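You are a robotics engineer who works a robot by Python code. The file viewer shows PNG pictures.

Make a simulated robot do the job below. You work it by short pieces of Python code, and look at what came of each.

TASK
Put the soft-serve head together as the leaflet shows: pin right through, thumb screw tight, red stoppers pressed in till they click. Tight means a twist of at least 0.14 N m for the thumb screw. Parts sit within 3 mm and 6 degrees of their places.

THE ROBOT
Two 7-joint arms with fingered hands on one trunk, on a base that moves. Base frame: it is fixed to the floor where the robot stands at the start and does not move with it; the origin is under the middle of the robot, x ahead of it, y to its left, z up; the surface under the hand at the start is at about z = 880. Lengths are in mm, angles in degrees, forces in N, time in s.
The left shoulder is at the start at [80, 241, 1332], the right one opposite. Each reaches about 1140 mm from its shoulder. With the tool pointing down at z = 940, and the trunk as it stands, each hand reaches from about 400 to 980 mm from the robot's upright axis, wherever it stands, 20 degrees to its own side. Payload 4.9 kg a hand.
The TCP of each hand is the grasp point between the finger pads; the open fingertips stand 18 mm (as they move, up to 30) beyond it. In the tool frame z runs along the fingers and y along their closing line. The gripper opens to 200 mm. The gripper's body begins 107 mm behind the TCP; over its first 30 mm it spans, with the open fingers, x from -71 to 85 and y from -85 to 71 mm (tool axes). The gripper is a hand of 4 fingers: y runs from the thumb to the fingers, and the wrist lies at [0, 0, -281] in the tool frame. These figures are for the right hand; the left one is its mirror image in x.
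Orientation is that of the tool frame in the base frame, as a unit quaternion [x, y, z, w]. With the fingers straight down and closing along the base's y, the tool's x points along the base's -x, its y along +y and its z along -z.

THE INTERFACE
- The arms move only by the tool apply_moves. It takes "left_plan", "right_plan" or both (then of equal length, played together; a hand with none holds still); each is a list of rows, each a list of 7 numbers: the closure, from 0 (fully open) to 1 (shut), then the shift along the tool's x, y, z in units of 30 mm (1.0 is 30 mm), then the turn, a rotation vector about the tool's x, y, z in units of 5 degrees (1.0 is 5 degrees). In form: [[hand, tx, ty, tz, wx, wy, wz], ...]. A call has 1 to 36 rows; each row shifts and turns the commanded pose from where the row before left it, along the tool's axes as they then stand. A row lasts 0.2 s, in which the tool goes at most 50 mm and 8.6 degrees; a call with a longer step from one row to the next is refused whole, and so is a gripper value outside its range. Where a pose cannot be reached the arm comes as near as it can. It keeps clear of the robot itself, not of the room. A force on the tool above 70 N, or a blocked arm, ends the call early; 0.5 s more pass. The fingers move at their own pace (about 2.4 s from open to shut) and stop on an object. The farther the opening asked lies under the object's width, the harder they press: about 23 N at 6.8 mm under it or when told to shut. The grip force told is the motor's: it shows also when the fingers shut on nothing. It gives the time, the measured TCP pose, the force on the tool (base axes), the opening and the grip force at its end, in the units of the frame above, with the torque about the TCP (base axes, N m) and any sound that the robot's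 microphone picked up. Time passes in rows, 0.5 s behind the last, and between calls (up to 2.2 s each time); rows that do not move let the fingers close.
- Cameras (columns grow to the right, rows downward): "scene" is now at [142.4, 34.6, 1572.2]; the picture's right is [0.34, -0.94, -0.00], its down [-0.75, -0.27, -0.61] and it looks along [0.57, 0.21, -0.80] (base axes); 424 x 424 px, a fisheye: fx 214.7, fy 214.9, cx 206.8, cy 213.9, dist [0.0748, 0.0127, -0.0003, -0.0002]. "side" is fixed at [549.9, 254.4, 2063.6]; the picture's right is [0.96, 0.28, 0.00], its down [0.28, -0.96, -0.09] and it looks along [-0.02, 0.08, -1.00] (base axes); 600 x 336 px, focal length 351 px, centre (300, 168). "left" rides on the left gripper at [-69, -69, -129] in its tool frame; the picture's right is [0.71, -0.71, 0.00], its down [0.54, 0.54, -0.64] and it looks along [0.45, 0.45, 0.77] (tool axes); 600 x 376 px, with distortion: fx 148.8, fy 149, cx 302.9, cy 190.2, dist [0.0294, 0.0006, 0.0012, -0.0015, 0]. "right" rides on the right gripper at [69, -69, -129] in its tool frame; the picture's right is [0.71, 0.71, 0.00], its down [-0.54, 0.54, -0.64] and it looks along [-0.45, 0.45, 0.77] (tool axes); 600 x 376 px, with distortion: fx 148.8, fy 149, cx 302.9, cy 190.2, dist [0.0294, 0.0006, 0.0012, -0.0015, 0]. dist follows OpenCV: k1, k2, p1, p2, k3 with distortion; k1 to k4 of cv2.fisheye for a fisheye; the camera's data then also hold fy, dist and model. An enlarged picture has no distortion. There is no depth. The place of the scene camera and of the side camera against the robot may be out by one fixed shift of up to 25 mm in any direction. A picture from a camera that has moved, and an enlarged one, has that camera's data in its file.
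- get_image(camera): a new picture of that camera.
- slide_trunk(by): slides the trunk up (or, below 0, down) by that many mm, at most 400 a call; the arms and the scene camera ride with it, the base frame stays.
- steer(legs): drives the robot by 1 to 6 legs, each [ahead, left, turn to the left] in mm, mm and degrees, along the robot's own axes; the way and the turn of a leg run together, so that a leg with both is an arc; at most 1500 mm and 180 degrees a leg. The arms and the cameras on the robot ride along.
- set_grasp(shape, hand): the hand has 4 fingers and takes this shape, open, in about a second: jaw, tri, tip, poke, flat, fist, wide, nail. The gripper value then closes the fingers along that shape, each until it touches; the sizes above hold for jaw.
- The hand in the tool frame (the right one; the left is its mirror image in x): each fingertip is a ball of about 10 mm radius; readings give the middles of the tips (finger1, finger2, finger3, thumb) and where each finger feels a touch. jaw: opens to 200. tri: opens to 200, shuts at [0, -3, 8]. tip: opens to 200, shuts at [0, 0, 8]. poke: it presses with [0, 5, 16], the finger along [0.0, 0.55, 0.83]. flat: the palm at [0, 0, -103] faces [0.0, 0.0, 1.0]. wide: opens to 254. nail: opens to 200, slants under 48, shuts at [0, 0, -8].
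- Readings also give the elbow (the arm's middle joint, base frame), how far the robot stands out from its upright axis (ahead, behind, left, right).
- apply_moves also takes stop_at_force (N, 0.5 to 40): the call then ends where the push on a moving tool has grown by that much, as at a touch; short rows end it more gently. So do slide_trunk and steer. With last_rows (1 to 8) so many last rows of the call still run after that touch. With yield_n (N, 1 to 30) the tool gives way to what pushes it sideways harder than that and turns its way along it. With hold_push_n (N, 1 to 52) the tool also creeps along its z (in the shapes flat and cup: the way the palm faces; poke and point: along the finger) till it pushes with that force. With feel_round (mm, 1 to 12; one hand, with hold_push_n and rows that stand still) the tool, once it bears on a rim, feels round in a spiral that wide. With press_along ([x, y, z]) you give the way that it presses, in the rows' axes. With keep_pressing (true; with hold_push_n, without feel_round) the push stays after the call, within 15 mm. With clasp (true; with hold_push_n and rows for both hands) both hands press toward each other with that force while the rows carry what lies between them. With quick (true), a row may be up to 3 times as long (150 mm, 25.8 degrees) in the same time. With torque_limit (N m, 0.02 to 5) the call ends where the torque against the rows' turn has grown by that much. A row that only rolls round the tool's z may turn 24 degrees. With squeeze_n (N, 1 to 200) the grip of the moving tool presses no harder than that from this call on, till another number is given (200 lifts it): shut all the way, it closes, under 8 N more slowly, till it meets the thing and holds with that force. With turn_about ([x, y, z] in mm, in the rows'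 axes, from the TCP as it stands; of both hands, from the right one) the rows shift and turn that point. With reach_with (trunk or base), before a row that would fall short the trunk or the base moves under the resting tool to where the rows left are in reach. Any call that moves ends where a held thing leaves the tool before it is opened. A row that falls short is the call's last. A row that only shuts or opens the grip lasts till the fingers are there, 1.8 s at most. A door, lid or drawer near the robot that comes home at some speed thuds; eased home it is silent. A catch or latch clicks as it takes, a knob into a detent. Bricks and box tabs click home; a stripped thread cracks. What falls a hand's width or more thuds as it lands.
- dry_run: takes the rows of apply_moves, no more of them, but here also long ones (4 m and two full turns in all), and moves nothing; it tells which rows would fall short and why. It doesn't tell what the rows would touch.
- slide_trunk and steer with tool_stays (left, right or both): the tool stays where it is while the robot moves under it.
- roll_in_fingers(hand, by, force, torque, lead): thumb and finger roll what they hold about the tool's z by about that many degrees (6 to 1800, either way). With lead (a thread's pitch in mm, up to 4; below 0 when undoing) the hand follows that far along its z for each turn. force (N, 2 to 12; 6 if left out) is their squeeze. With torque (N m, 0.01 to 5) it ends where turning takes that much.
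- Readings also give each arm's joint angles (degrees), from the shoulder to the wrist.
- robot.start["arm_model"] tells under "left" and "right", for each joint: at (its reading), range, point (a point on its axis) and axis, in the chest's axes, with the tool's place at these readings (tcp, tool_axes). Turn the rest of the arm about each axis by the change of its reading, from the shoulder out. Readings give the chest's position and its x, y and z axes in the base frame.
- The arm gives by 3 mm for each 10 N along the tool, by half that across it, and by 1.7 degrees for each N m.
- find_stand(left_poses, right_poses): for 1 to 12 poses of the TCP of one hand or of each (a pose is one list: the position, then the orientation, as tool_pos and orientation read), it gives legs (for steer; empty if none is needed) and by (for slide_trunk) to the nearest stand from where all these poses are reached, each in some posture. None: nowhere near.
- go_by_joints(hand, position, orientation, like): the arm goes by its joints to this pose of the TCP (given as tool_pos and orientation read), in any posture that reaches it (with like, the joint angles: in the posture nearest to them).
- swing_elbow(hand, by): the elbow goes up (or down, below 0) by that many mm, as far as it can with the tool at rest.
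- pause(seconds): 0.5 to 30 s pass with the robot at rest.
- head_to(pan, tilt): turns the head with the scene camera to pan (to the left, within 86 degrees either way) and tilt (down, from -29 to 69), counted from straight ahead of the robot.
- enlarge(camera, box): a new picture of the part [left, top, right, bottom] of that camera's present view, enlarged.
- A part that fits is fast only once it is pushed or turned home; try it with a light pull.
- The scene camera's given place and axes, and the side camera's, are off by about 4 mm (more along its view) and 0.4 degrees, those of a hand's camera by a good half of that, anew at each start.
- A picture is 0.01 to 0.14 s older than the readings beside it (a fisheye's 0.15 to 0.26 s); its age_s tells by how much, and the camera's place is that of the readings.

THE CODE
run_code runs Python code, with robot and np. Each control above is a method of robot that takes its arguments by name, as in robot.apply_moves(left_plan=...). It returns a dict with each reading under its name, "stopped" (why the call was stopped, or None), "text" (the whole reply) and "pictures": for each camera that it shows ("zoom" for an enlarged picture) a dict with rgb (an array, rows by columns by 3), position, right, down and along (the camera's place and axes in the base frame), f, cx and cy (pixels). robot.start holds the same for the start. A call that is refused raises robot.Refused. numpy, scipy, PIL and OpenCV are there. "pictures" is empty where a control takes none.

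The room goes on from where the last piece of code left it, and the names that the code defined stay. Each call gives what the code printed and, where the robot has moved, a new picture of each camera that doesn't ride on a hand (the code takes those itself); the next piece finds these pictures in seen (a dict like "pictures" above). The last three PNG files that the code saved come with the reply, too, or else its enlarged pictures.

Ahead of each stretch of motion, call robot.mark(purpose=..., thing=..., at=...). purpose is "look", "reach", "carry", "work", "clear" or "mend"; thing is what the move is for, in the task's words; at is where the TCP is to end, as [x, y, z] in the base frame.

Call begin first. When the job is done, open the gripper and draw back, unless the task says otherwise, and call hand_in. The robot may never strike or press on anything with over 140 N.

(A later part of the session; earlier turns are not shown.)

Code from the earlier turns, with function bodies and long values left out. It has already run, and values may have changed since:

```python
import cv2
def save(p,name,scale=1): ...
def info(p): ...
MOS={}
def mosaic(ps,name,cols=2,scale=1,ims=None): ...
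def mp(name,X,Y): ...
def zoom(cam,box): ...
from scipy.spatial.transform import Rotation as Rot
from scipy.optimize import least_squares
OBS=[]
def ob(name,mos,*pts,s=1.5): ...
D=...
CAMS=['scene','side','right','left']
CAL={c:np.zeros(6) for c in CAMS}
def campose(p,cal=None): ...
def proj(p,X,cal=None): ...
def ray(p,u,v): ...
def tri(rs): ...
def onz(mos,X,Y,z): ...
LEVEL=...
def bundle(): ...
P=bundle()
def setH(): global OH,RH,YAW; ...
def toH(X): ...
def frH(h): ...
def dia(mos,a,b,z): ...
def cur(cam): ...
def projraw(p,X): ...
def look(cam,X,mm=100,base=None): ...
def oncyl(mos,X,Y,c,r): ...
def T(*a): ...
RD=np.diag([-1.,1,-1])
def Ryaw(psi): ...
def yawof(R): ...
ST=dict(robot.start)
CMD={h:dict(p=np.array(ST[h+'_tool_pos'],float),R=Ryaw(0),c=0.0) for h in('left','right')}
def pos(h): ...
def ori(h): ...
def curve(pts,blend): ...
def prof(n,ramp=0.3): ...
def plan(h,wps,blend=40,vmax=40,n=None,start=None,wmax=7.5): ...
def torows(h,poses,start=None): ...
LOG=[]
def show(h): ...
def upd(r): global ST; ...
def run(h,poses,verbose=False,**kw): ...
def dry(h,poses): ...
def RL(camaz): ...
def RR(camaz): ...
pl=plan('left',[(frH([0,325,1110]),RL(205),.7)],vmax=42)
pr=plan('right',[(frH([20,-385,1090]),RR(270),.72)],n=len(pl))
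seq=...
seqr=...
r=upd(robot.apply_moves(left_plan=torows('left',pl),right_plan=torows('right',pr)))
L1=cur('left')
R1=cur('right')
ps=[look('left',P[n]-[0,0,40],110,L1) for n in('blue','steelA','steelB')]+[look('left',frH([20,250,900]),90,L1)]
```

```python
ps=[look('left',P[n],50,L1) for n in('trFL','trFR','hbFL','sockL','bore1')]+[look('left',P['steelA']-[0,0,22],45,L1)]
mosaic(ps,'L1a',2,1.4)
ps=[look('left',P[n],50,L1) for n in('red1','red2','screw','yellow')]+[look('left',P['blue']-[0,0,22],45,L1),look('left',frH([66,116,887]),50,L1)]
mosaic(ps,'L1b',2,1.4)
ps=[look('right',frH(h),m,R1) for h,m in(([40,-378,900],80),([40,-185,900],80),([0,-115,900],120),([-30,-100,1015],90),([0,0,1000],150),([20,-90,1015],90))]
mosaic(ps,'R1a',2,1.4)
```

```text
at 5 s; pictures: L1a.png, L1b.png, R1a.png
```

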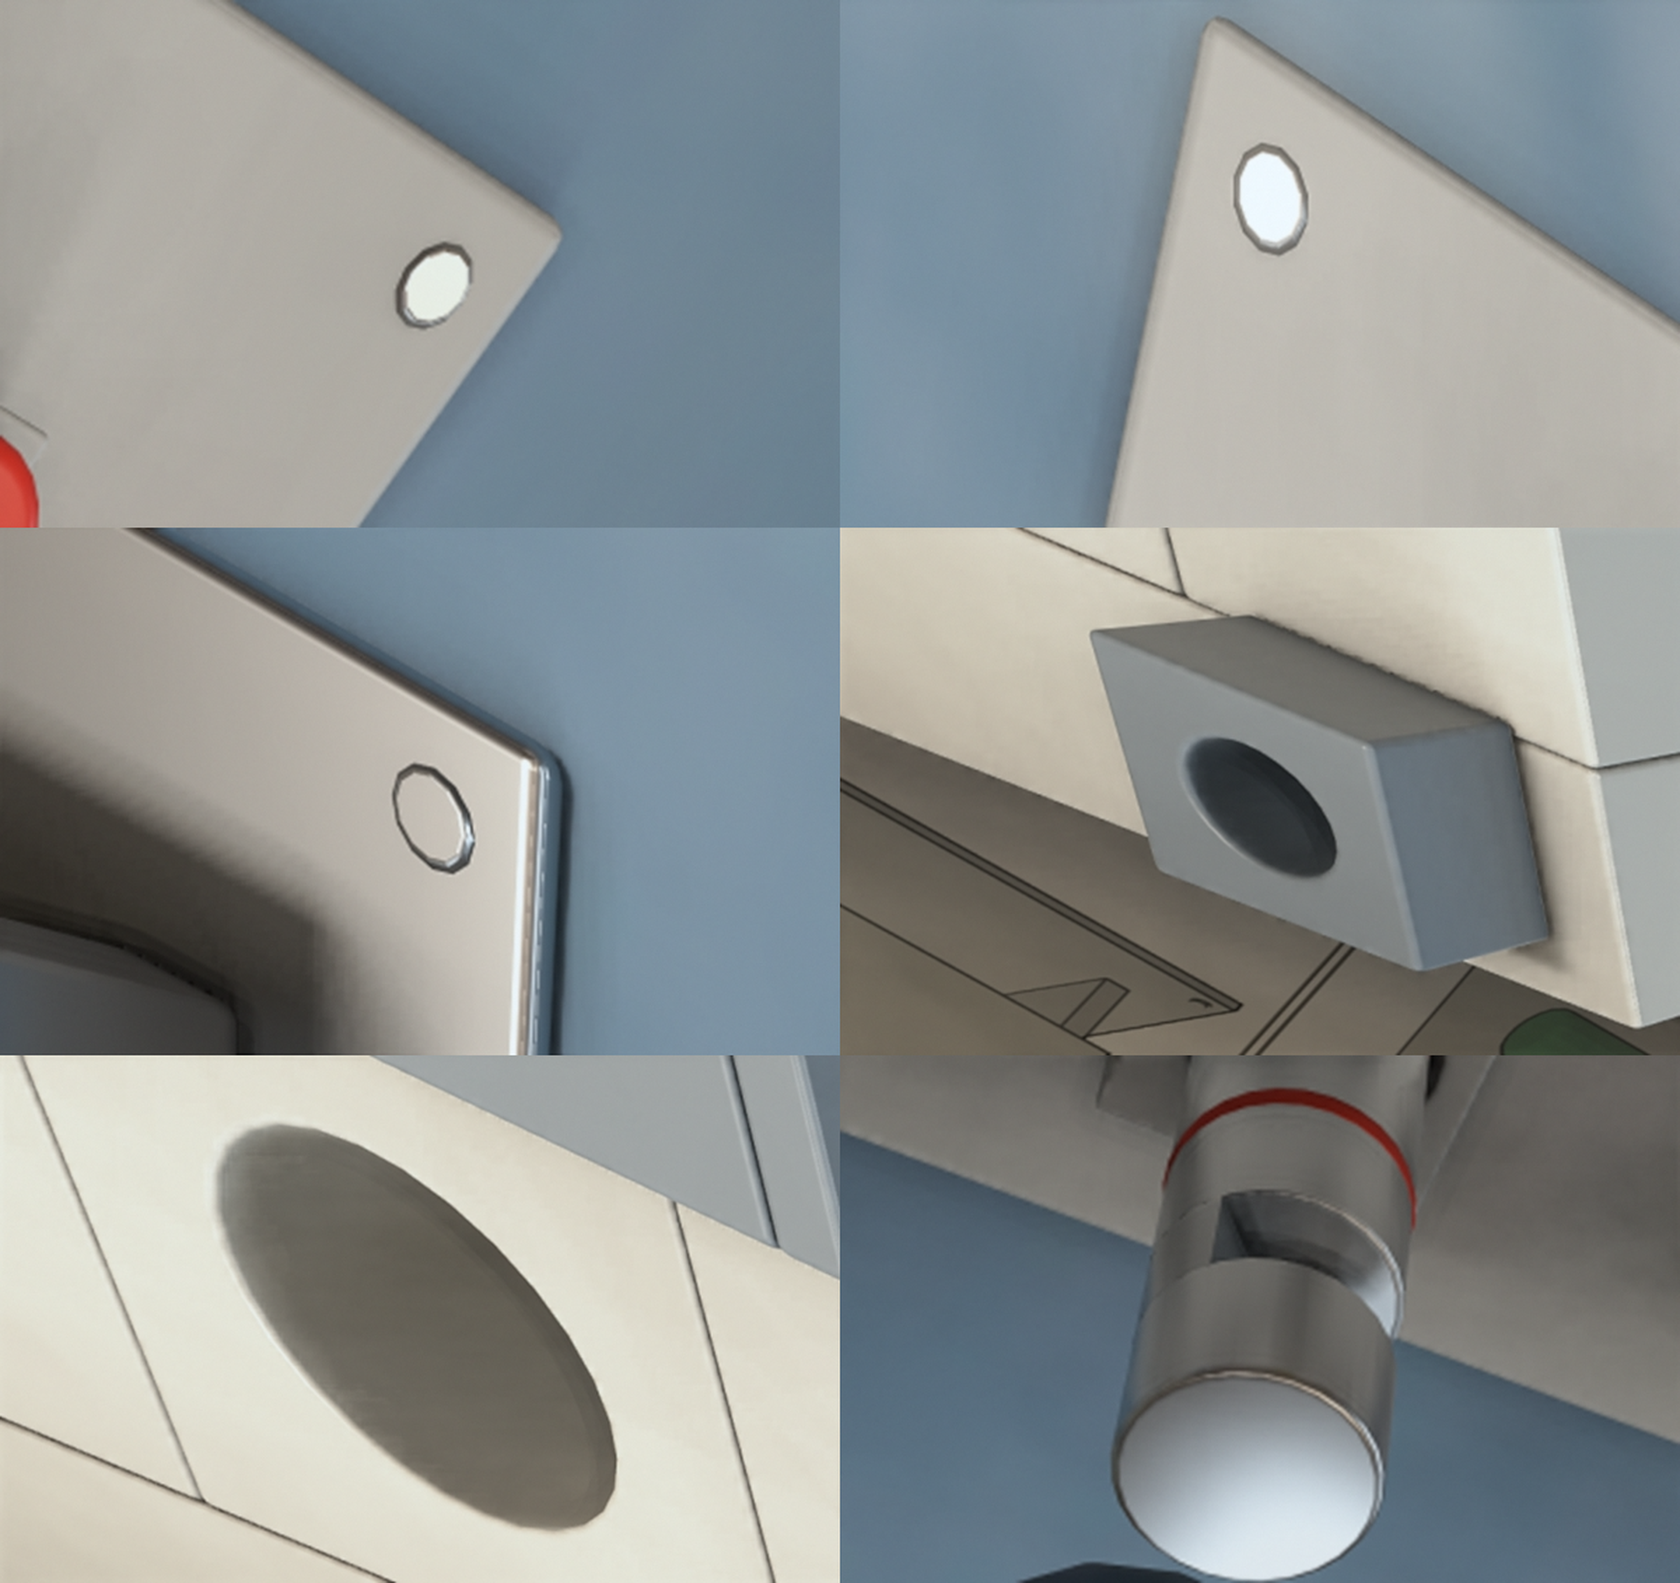

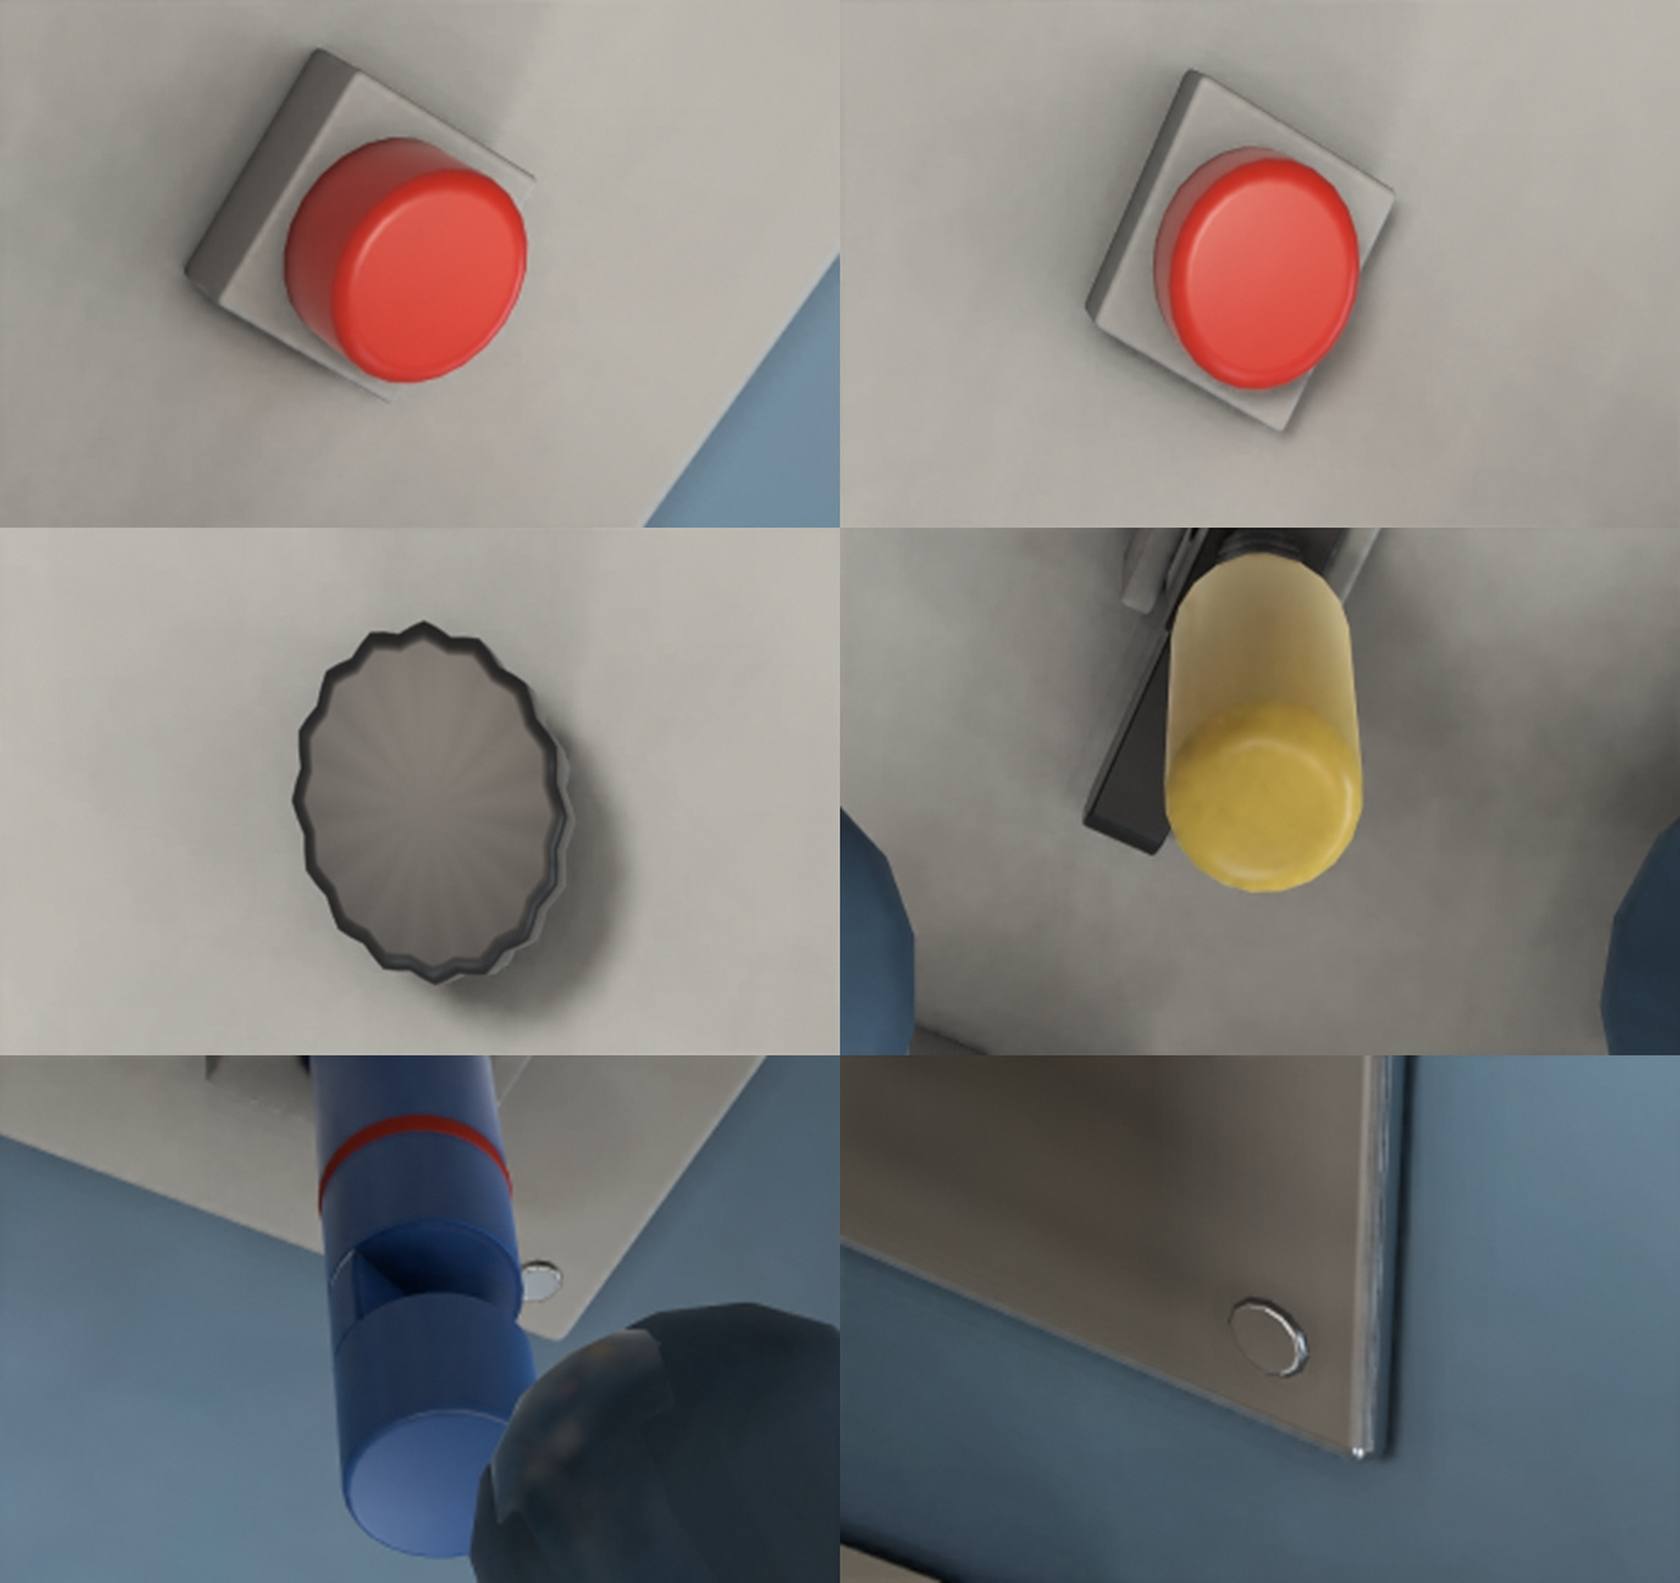

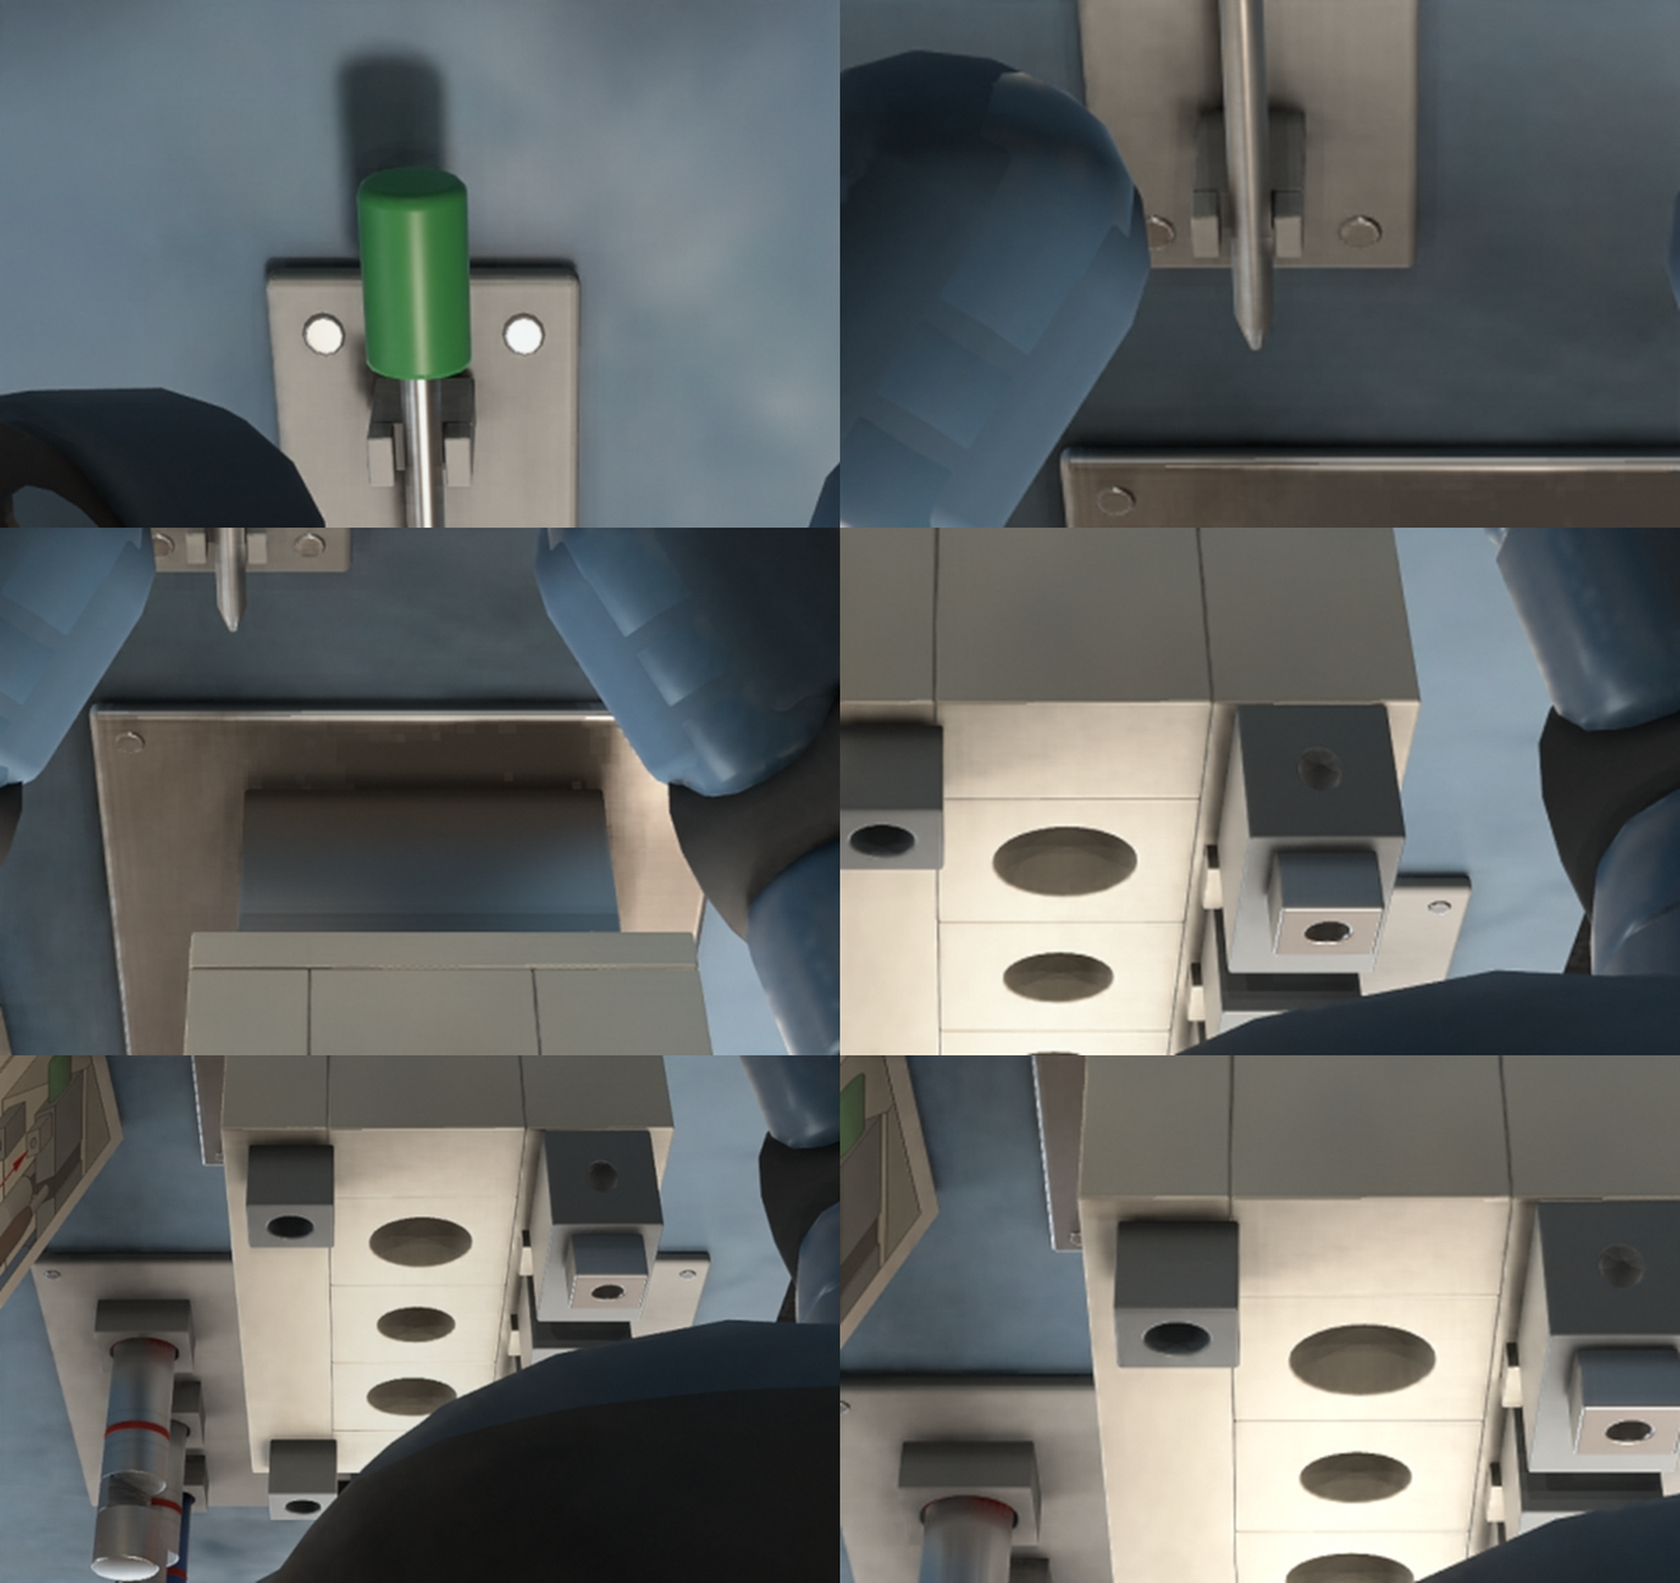

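```python
for n,X,Y in [('trFL',434,285),('trFR',1271,198),('hbFL',432,817),('sockL',1260,807),('bore1',413,1327),('steelA',1248,1475)]: ob(n,'L1a',(X,Y),s=3)
for n,X,Y in [('red1',434,276),('red2',1267,271),('screw',428,803),('yellow',1266,805)]: ob(n,'L1b',(X,Y),s=4)
for n,X,Y in [('prBR',323,333),('prFR',523,333),('prFL',1360,231),('pintip',1255,348),('hbBR',1115,499),('hbBR',130,741),('bore3',1064.5,861),('bore2',1058,976),('sockR',882,840),('shole',1328,931),('ph4',1319,768),('trFR',1439,906),('trBR',54,1273),('sockL',303,1506),('sockR',1176,1337),('steelB',125,1566)]: ob(n,'R1a',(X,Y),s=2)
VIEW={}
def vkey(p): return (p['cam'],)+tuple(np.round(p['position'],1))+tuple(np.round(p['right'],4))
def campose(p,cal=None,view=None):
    cal=cal or CAL; view=VIEW if view is None else view
    if '_R' not in p:
        R=np.array([p['right'],p['down'],p['along']],float).T; U,_,Vt=np.linalg.svd(R); p['_R']=U@Vt; p['_k']=vkey(p)
    R=p['_R']; c=cal[p['cam']]+view.get(p['_k'],0)
    pos_=np.array(p['position'],float)+R@c[:3]
    if p['cam'] in('scene','side'): pos_=pos_+cal['shift']
    return pos_,R@Rot.from_rotvec(np.radians(c[3:])).as_matrix()
def proj(p,X,cal=None,view=None):
    o,R=campose(p,cal,view); q=(np.asarray(X,float)-o)@R
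    return np.stack([p['f']*q[...,0]/q[...,2]+p['cx'],p['f']*q[...,1]/q[...,2]+p['cy']],-1)
for m in MOS.values():
    for p in m['ps']:
        if isinstance(p,dict): p.pop('_R',None)
EXTRA=[]
def bundle():
    names=sorted({o[0] for o in OBS}); idx={n:i for i,n in enumerate(names)}
    X0=np.array([P[n] if n in P else tri([ray(*o[1:4]) for o in OBS if o[0]==n]) for n in names])
    groups={}
    for o in OBS: groups.setdefault(id(o[1]),[]).append(o)
    G=[(g[0][1],[idx[o[0]] for o in g],np.array([[o[2],o[3]] for o in g]),np.array([[o[4]] for o in g])) for g in groups.values()]
    keys=sorted({vkey(o[1]) for o in OBS if o[1]['cam'] in('left','right')}); nk=len(keys)
    def unpack(x):
        cal={c:x[6*i:6*i+6] for i,c in enumerate(CAMS)}; cal['shift']=x[24:27]
        return cal,{k:x[27+6*i:33+6*i] for i,k in enumerate(keys)},x[27+6*nk:].reshape(-1,3)
    def res(x):
        cal,view,X=unpack(x); r=[((proj(p,X[i],cal,view)-uv)/s).ravel() for p,i,uv,s in G]
        for c in CAMS:
            s=np.array([3,3,5,.3,.3,.3]) if c in('scene','side') else np.array([1.5,1.5,2.5,.2,.2,.2])
            r.append(cal[c]/s)
        r.append(cal['shift']/12)
        for k in keys: r.append(view[k]/np.array([.35,.35,.35,.1,.1,.1]))
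        for L in LEVEL:
            z=X[[idx[n] for n in L],2]; r.append((z-z.mean())/0.15)
        for e in EXTRA: r.append(e(cal,view,lambda n:X[idx[n]]))
        return np.concatenate(r)
    x0=np.concatenate([CAL[c] for c in CAMS]+[CAL['shift']]+[VIEW.get(k,np.zeros(6)) for k in keys]+[X0.ravel()])
    s=least_squares(res,x0,loss='soft_l1',f_scale=2)
    cal,view,X=unpack(s.x); CAL.update(cal); VIEW.update(view)
    print('rms',np.sqrt(np.mean(s.fun**2)),{k:np.round(v,2).tolist() for k,v in cal.items()})
    for k in keys: print(k[:4],view[k])
    return {n:X[idx[n]] for n in names}
P=bundle(); setH(); print(YAW,OH)
for n in D:
    if n[0]!='l': print(n,toH(P[n]),np.round([np.linalg.norm(proj(o[1],P[n])-o[2:4]) for o in OBS if o[0]==n],1))
zt=P['steelA'][2]
print(oncyl('L1a',1223,1196,P['steelA'],12.5),oncyl('L1a',1213,1260,P['steelA'],12.5),oncyl('L1b',353,1248,P['blue'],10.2),oncyl('L1b',358,1317,P['blue'],10.2))
for m,a,b in [('L1a',(1223,1196),(1258,1252)),('L1b',(353,1248),(408,1293))]:
    d=(onz(m,*b,zt-28)-onz(m,*a,zt-28))@RH; print(np.degrees(np.arctan2(d[1],d[0])))
```

```text
rms 0.43235634602061307 {'scene': [-0.52, -0.31, -2.68, 0.28, -0.01, -0.01], 'side': [-0.44, 0.37, 2.24, -0.22, 0.1, -0.03], 'right': [-0.11, 0.65, 0.95, -0.07, -0.02, -0.15], 'left': [-0.18, 0.27, 1.36, 0.17, -0.04, -0.03], 'shift': [-15.39, -0.65, 1.82]}
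('left', np.float64(495.7), np.float64(572.7), np.float64(1238.8)) [-0.01  0.01  0.03  0.04 -0.01 -0.01]
('right', np.float64(428.4), np.float64(-48.8), np.float64(1405.8)) [-0.07  0.05 -0.08  0.    0.01  0.02]
('right', np.float64(561.6), np.float64(-200.9), np.float64(1218.9)) [ 0.06 -0.02  0.1  -0.02 -0.02 -0.05]
[-3.36 -3.39 -3.38 -3.33 -3.38 -3.3 ]
-3.3615825878915224 [570.98 285.92   0.  ]
bore1 [  -0.1    47.96 1001.52] [0.2 0.4 0.4 0.4 0.2 0.3 1.6]
bore2 [   0.09    0.02 1001.46] [0.2 0.3 0.4 0.  0.1 0.1 0.4]
bore3 [   0.01  -47.98 1001.45] [0.3 0.3 0.2 0.8 0.3 0.5]
sockL [  33.17   88.21 1017.32] [1.  0.4 0.4 0.7 0.9 0.1]
sockR [  33.18  -87.92 1017.37] [0.5 0.3 0.2 0.8 0.6]
shole [ -41.    -92.83 1035.56] [0.2 0.4 0.4 0.4 0.6 0.4]
hbFL [-65.88 116.05 886.56] [1.  0.6 0.2 0.1 1. ]
hbFR [ -65.98 -116.19  886.56] [0.4 0.4 0.4]
hbBR [  66.22 -116.15  886.55] [0.4 0.5 0.3 0.3 0.3 0.1]
prFL [  24.07 -179.38  887.83] [0.  0.6 0.  0.2 0.7]
prBL [  56.14 -179.21  887.84] [0.2 0.3]
prFR [  24.17 -361.72  887.84] [0.1 0.4 0.2 0.2]
prBR [  56.26 -361.67  887.83] [0.4 0.3 0.3]
pintip [  39.77 -175.6   909.19] [1.3 1.5 0.5 1.2]
trFL [-120.79  450.86  887.37] [0.9 0.6 1.1]
trFR [-120.85  209.1   887.38] [0.6 0.4 0.2 0.6 0.7]
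trBR [141.31 209.   887.37] [0.1 0.2 0.6 1. ]
ph1 [ -40.89   56.32 1013.67] [0.5 0.7]
ph2 [ -41.12    7.88 1013.65] [0.2 0.3]
ph3 [ -40.73  -39.95 1013.66] [0.1 0.4 0.3]
ph4 [ -40.94 -104.79 1013.65] [0.3 0.6 0.3]
blue [105.23 410.07 981.19] [0.3 0.3]
steelA [105.19 330.13 981.57] [0.3 0.3 0.4 0.3]
steelB [105.29 250.19 981.87] [0.4 0.3 0.6]
brown [  5.14 410.42 977.27] [0. 0.]
yellow [  5.34 330.55 977.41] [0.9 0.5 1. ]
pink [  5.42 250.94 976.69] [0.5 0.3 0.5 1. ]
red1 [-84.9  410.34 918.72] [0.5 0.7 1.1]
red2 [-84.95 330.39 918.36] [1.2 0.5 1.3 2.1]
screw [-84.98 249.87 918.16] [0.9 1.1 1.  0.5]
(np.float64(225.4), np.float64(951.7), np.True_) (np.float64(224.6), np.float64(963.0), np.True_) (np.float64(256.8), np.float64(951.7), np.True_) (np.float64(257.5), np.float64(963.1), np.True_)
49.042848232468096
70.17002967091665
at 5 s; pictures: none, as the robot has not moved
```

```python
S1=cur('scene'); D1=cur('side')
a=look('scene',pos('right')+[0,0,60],260,S1); b=zoom('right',[100,100,500,350])
def draw(p,pts,col=(255,0,0),r=2,im=None):
    im=np.ascontiguousarray(p['rgb']).copy() if im is None else im
    for uv in np.atleast_2d(proj(p,pts)): cv2.circle(im,(int(round(uv[0]*16)),int(round(uv[1]*16))),int(r*16),col,-1,cv2.LINE_AA,4)
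    return im
tips=pos('right')+np.array(ST['right_fingertips'])@ori('right').T
mosaic([a,b],'fing',2,2,ims=[draw(a,tips),draw(b,tips)])
```

```text
at 5 s; pictures: none, as the robot has not moved
```

View /workdir/runs/start0/fing.png

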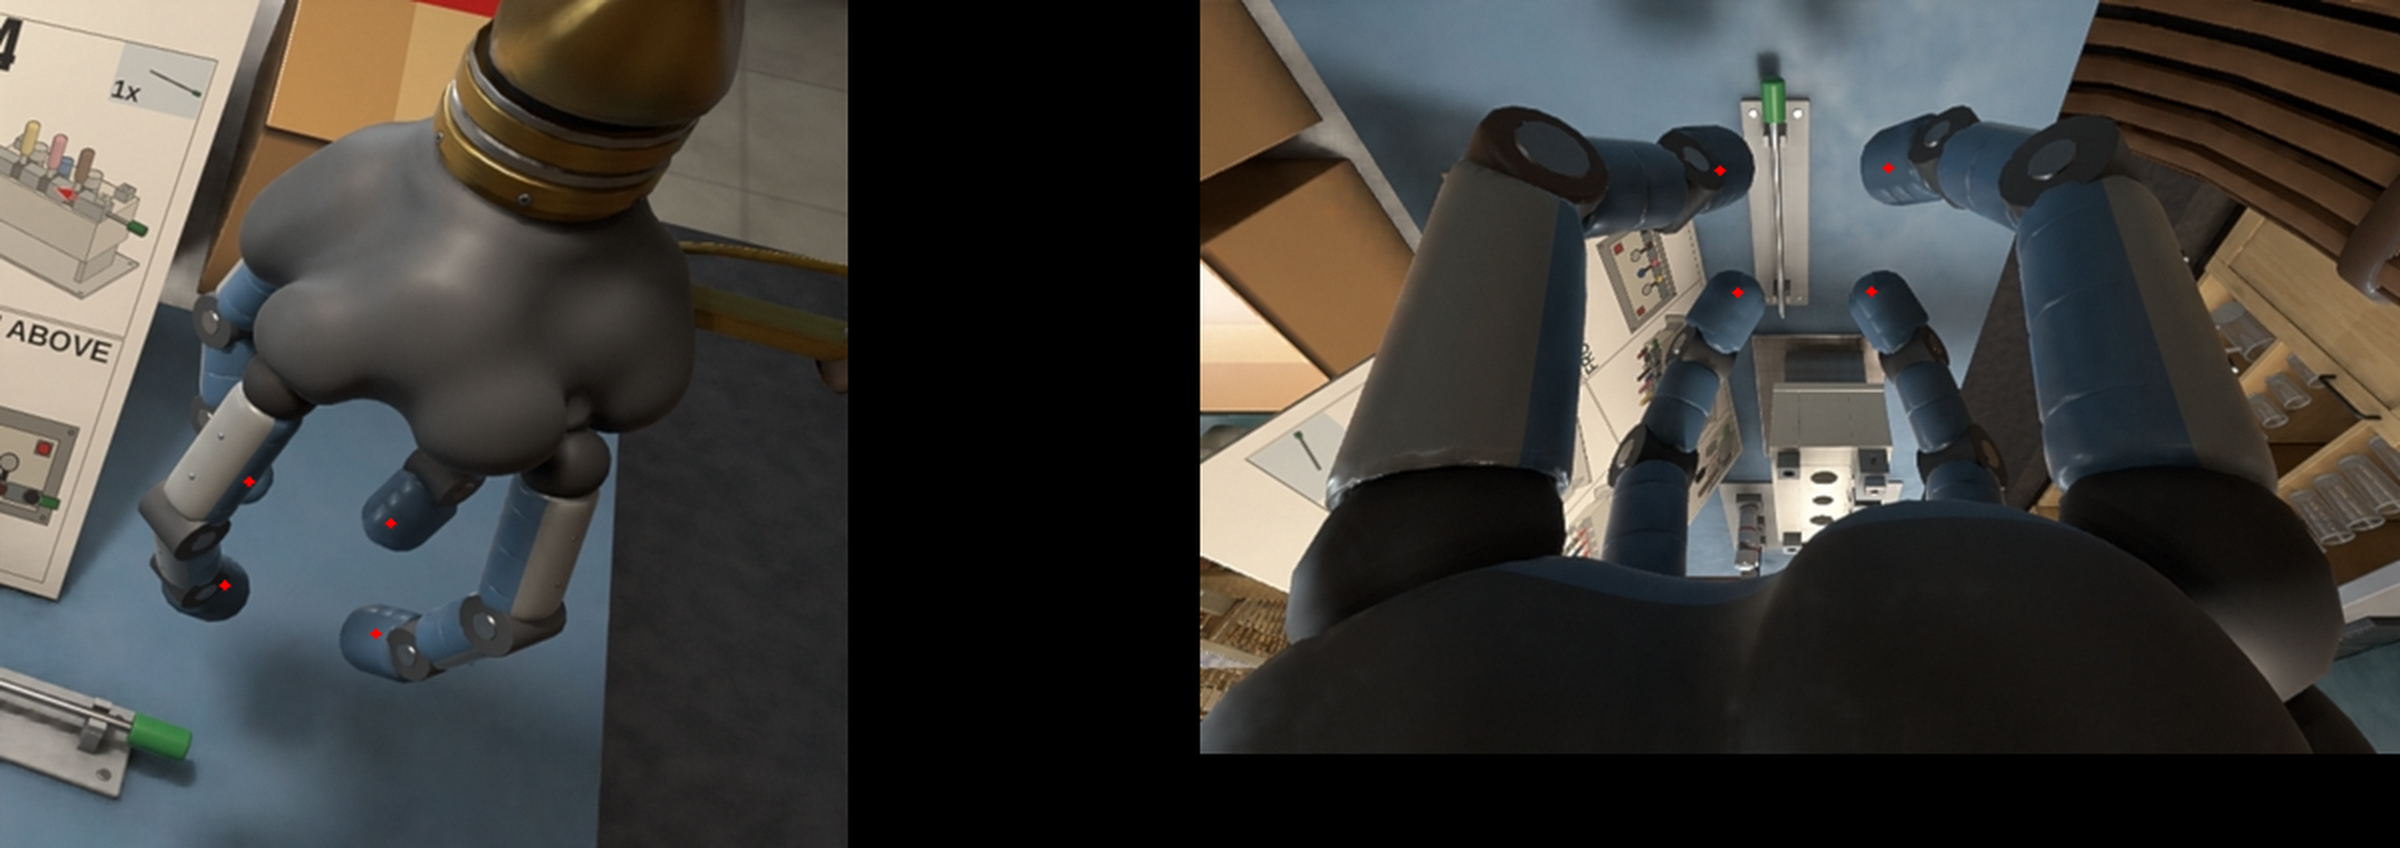

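```python
def rebase(h): CMD[h]['p']=pos(h)
def mark(purpose,thing,at): robot.mark(purpose=purpose,thing=thing,at=[float(round(a,1)) for a in at])
def cl(gap): return 1-gap/200
rebase('left'); rebase('right')
hB=toH(P['steelB']); g=frH([hB[0],hB[1],983.5])
mark('reach','steel piston',g)
ps=plan('left',[(g+[0,0,70],RL(212),cl(48)),(g+[0,0,22],RL(212),cl(48))],blend=50,vmax=30)
print(len(ps)); run('left',ps)
L2=cur('left')
a=look('left',P['steelB']-[0,0,15],70,L2); b=look('left',P['steelB']-[0,0,30],160,L2)
tips=pos('left')+np.array(ST['left_fingertips'])@ori('left').T
mosaic([a,b],'L2',1,2,ims=[draw(a,[P['steelB']],r=1.5),draw(b,tips)])
```

```text
8
left t 7.2 posH [ 105.23  250.18 1005.7 ] meas-cmd [-0.06 -0.01  0.2 ] yawH -102.90 zaxisH(deg) [-0.4   0.11] F_H [-0.39 -0.22 -0.1 ] T_H [ 0.   -0.03 -0.03] gap 47.7 grip 0.0
   tips [[-34.0, 0.0, 8.7], [-0.5, 34.3, 7.7], [34.1, 0.3, 7.4], [-0.1, -33.1, 8.1]] j [-17.5, 92.1, 96.9, 92.1, -91.2, -82.7, -90.8] stopped None {}
at 7 s; pictures: scene, side, L2.png
```

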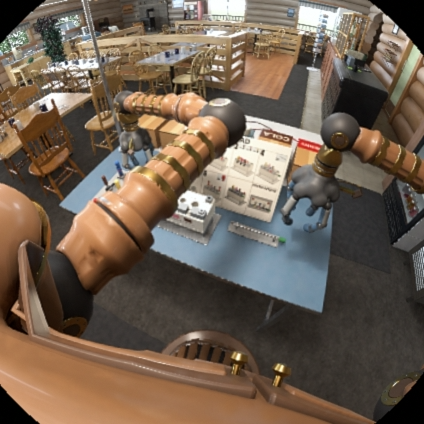

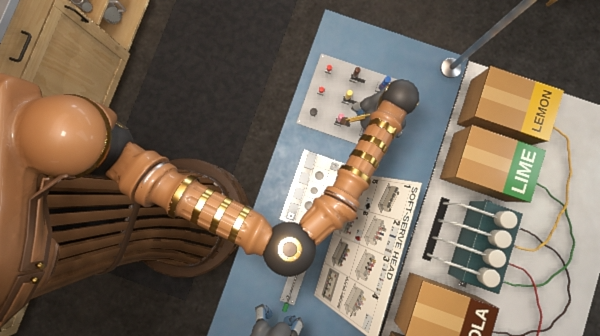

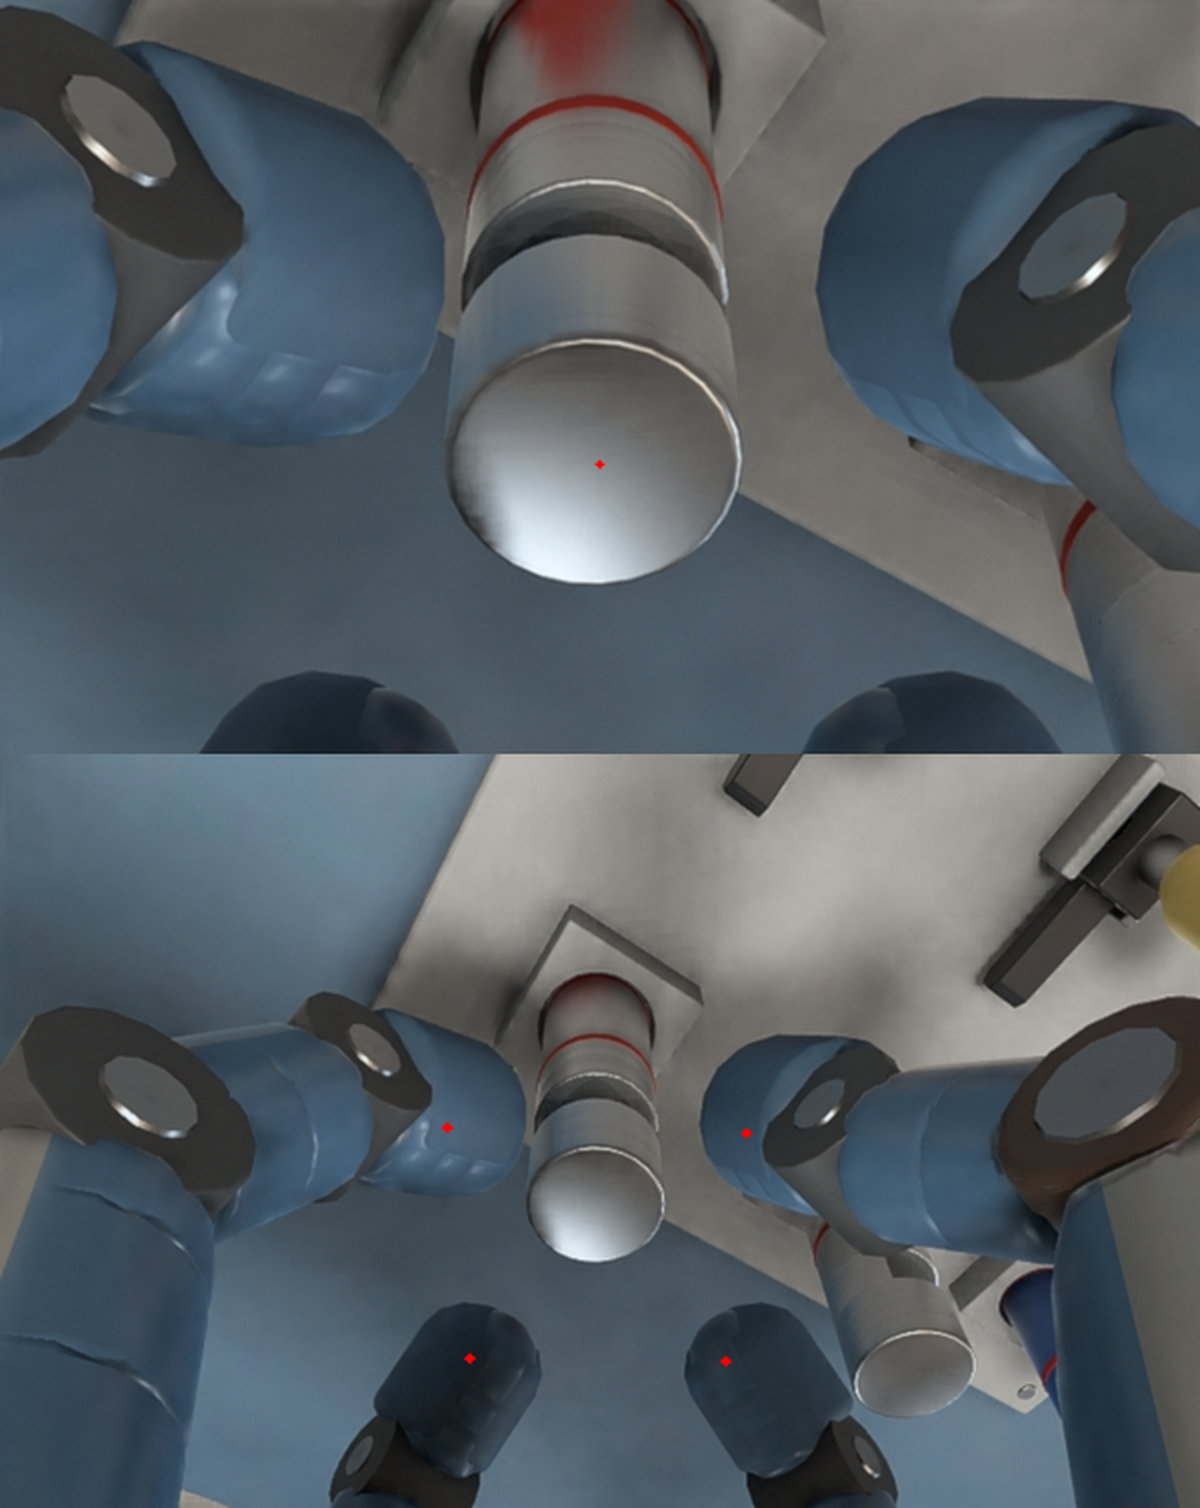

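```python
def tipsW(h,sym=True):
    t=np.array(ST[h+'_fingertips'],float)
    if sym:
        r=np.linalg.norm(t[:,:2],axis=1).mean(); t=np.c_[np.round(t[:,:2]/r)*r,np.full(4,8.0)]
    return pos(h)+t@ori(h).T
def ballpts(p,c,r,n=40):
    o,_=campose(p); d=c-o; L=np.linalg.norm(d); d/=L; e1=np.cross(d,[0,0,1.]); e1/=np.linalg.norm(e1); e2=np.cross(d,e1)
    t=np.linspace(0,2*np.pi,n,endpoint=False); rr=r*np.sqrt(1-(r/L)**2)
    return c-d*r*r/L+rr*(np.outer(np.cos(t),e1)+np.outer(np.sin(t),e2))
R2=cur('right')
for h,base,nm in(('left',L2,'tipL'),('right',R2,'tipR')):
    tw=tipsW(h); ps=[look(h,t,45,base) for t in tw]
    mosaic(ps,nm,2,1.4,ims=[draw(p,ballpts(p,t,10),r=1) for p,t in zip(ps,tw)])
TIPW={h:tipsW(h) for h in('left','right')}
ps=[look('left',P[n],50,L2) for n in('trBR','pink','yellow','trFR','screw','red2')]
mosaic(ps,'L2a',2,1.4,ims=[draw(p,[P[n]],r=1.5) for p,n in zip(ps,('trBR','pink','yellow','trFR','screw','red2'))])
```

```text
Traceback (most recent call last):
  File "code18", line 16, in <module>
    ps=[look('left',P[n],50,L2) for n in('trBR','pink','yellow','trFR','screw','red2')]
        ~~~~^^^^^^^^^^^^^^^^^^^
  File "code9", line 14, in look
    return zoom(cam,b)
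  File "code5", line 18, in zoom
    p=robot.enlarge(camera=cam,box=[float(b) for b in box])['pictures']['zoom']; p['cam']=cam; return p
      ~~~~~~~~~~~~~^^^^^^^^^^^^^^^^^^^^^^^^^^^^^^^^^^^^^^^^
Refused: -141.3431982547167 is not a number from 0 to 376
at 7 s; pictures: tipL.png, tipR.png
```

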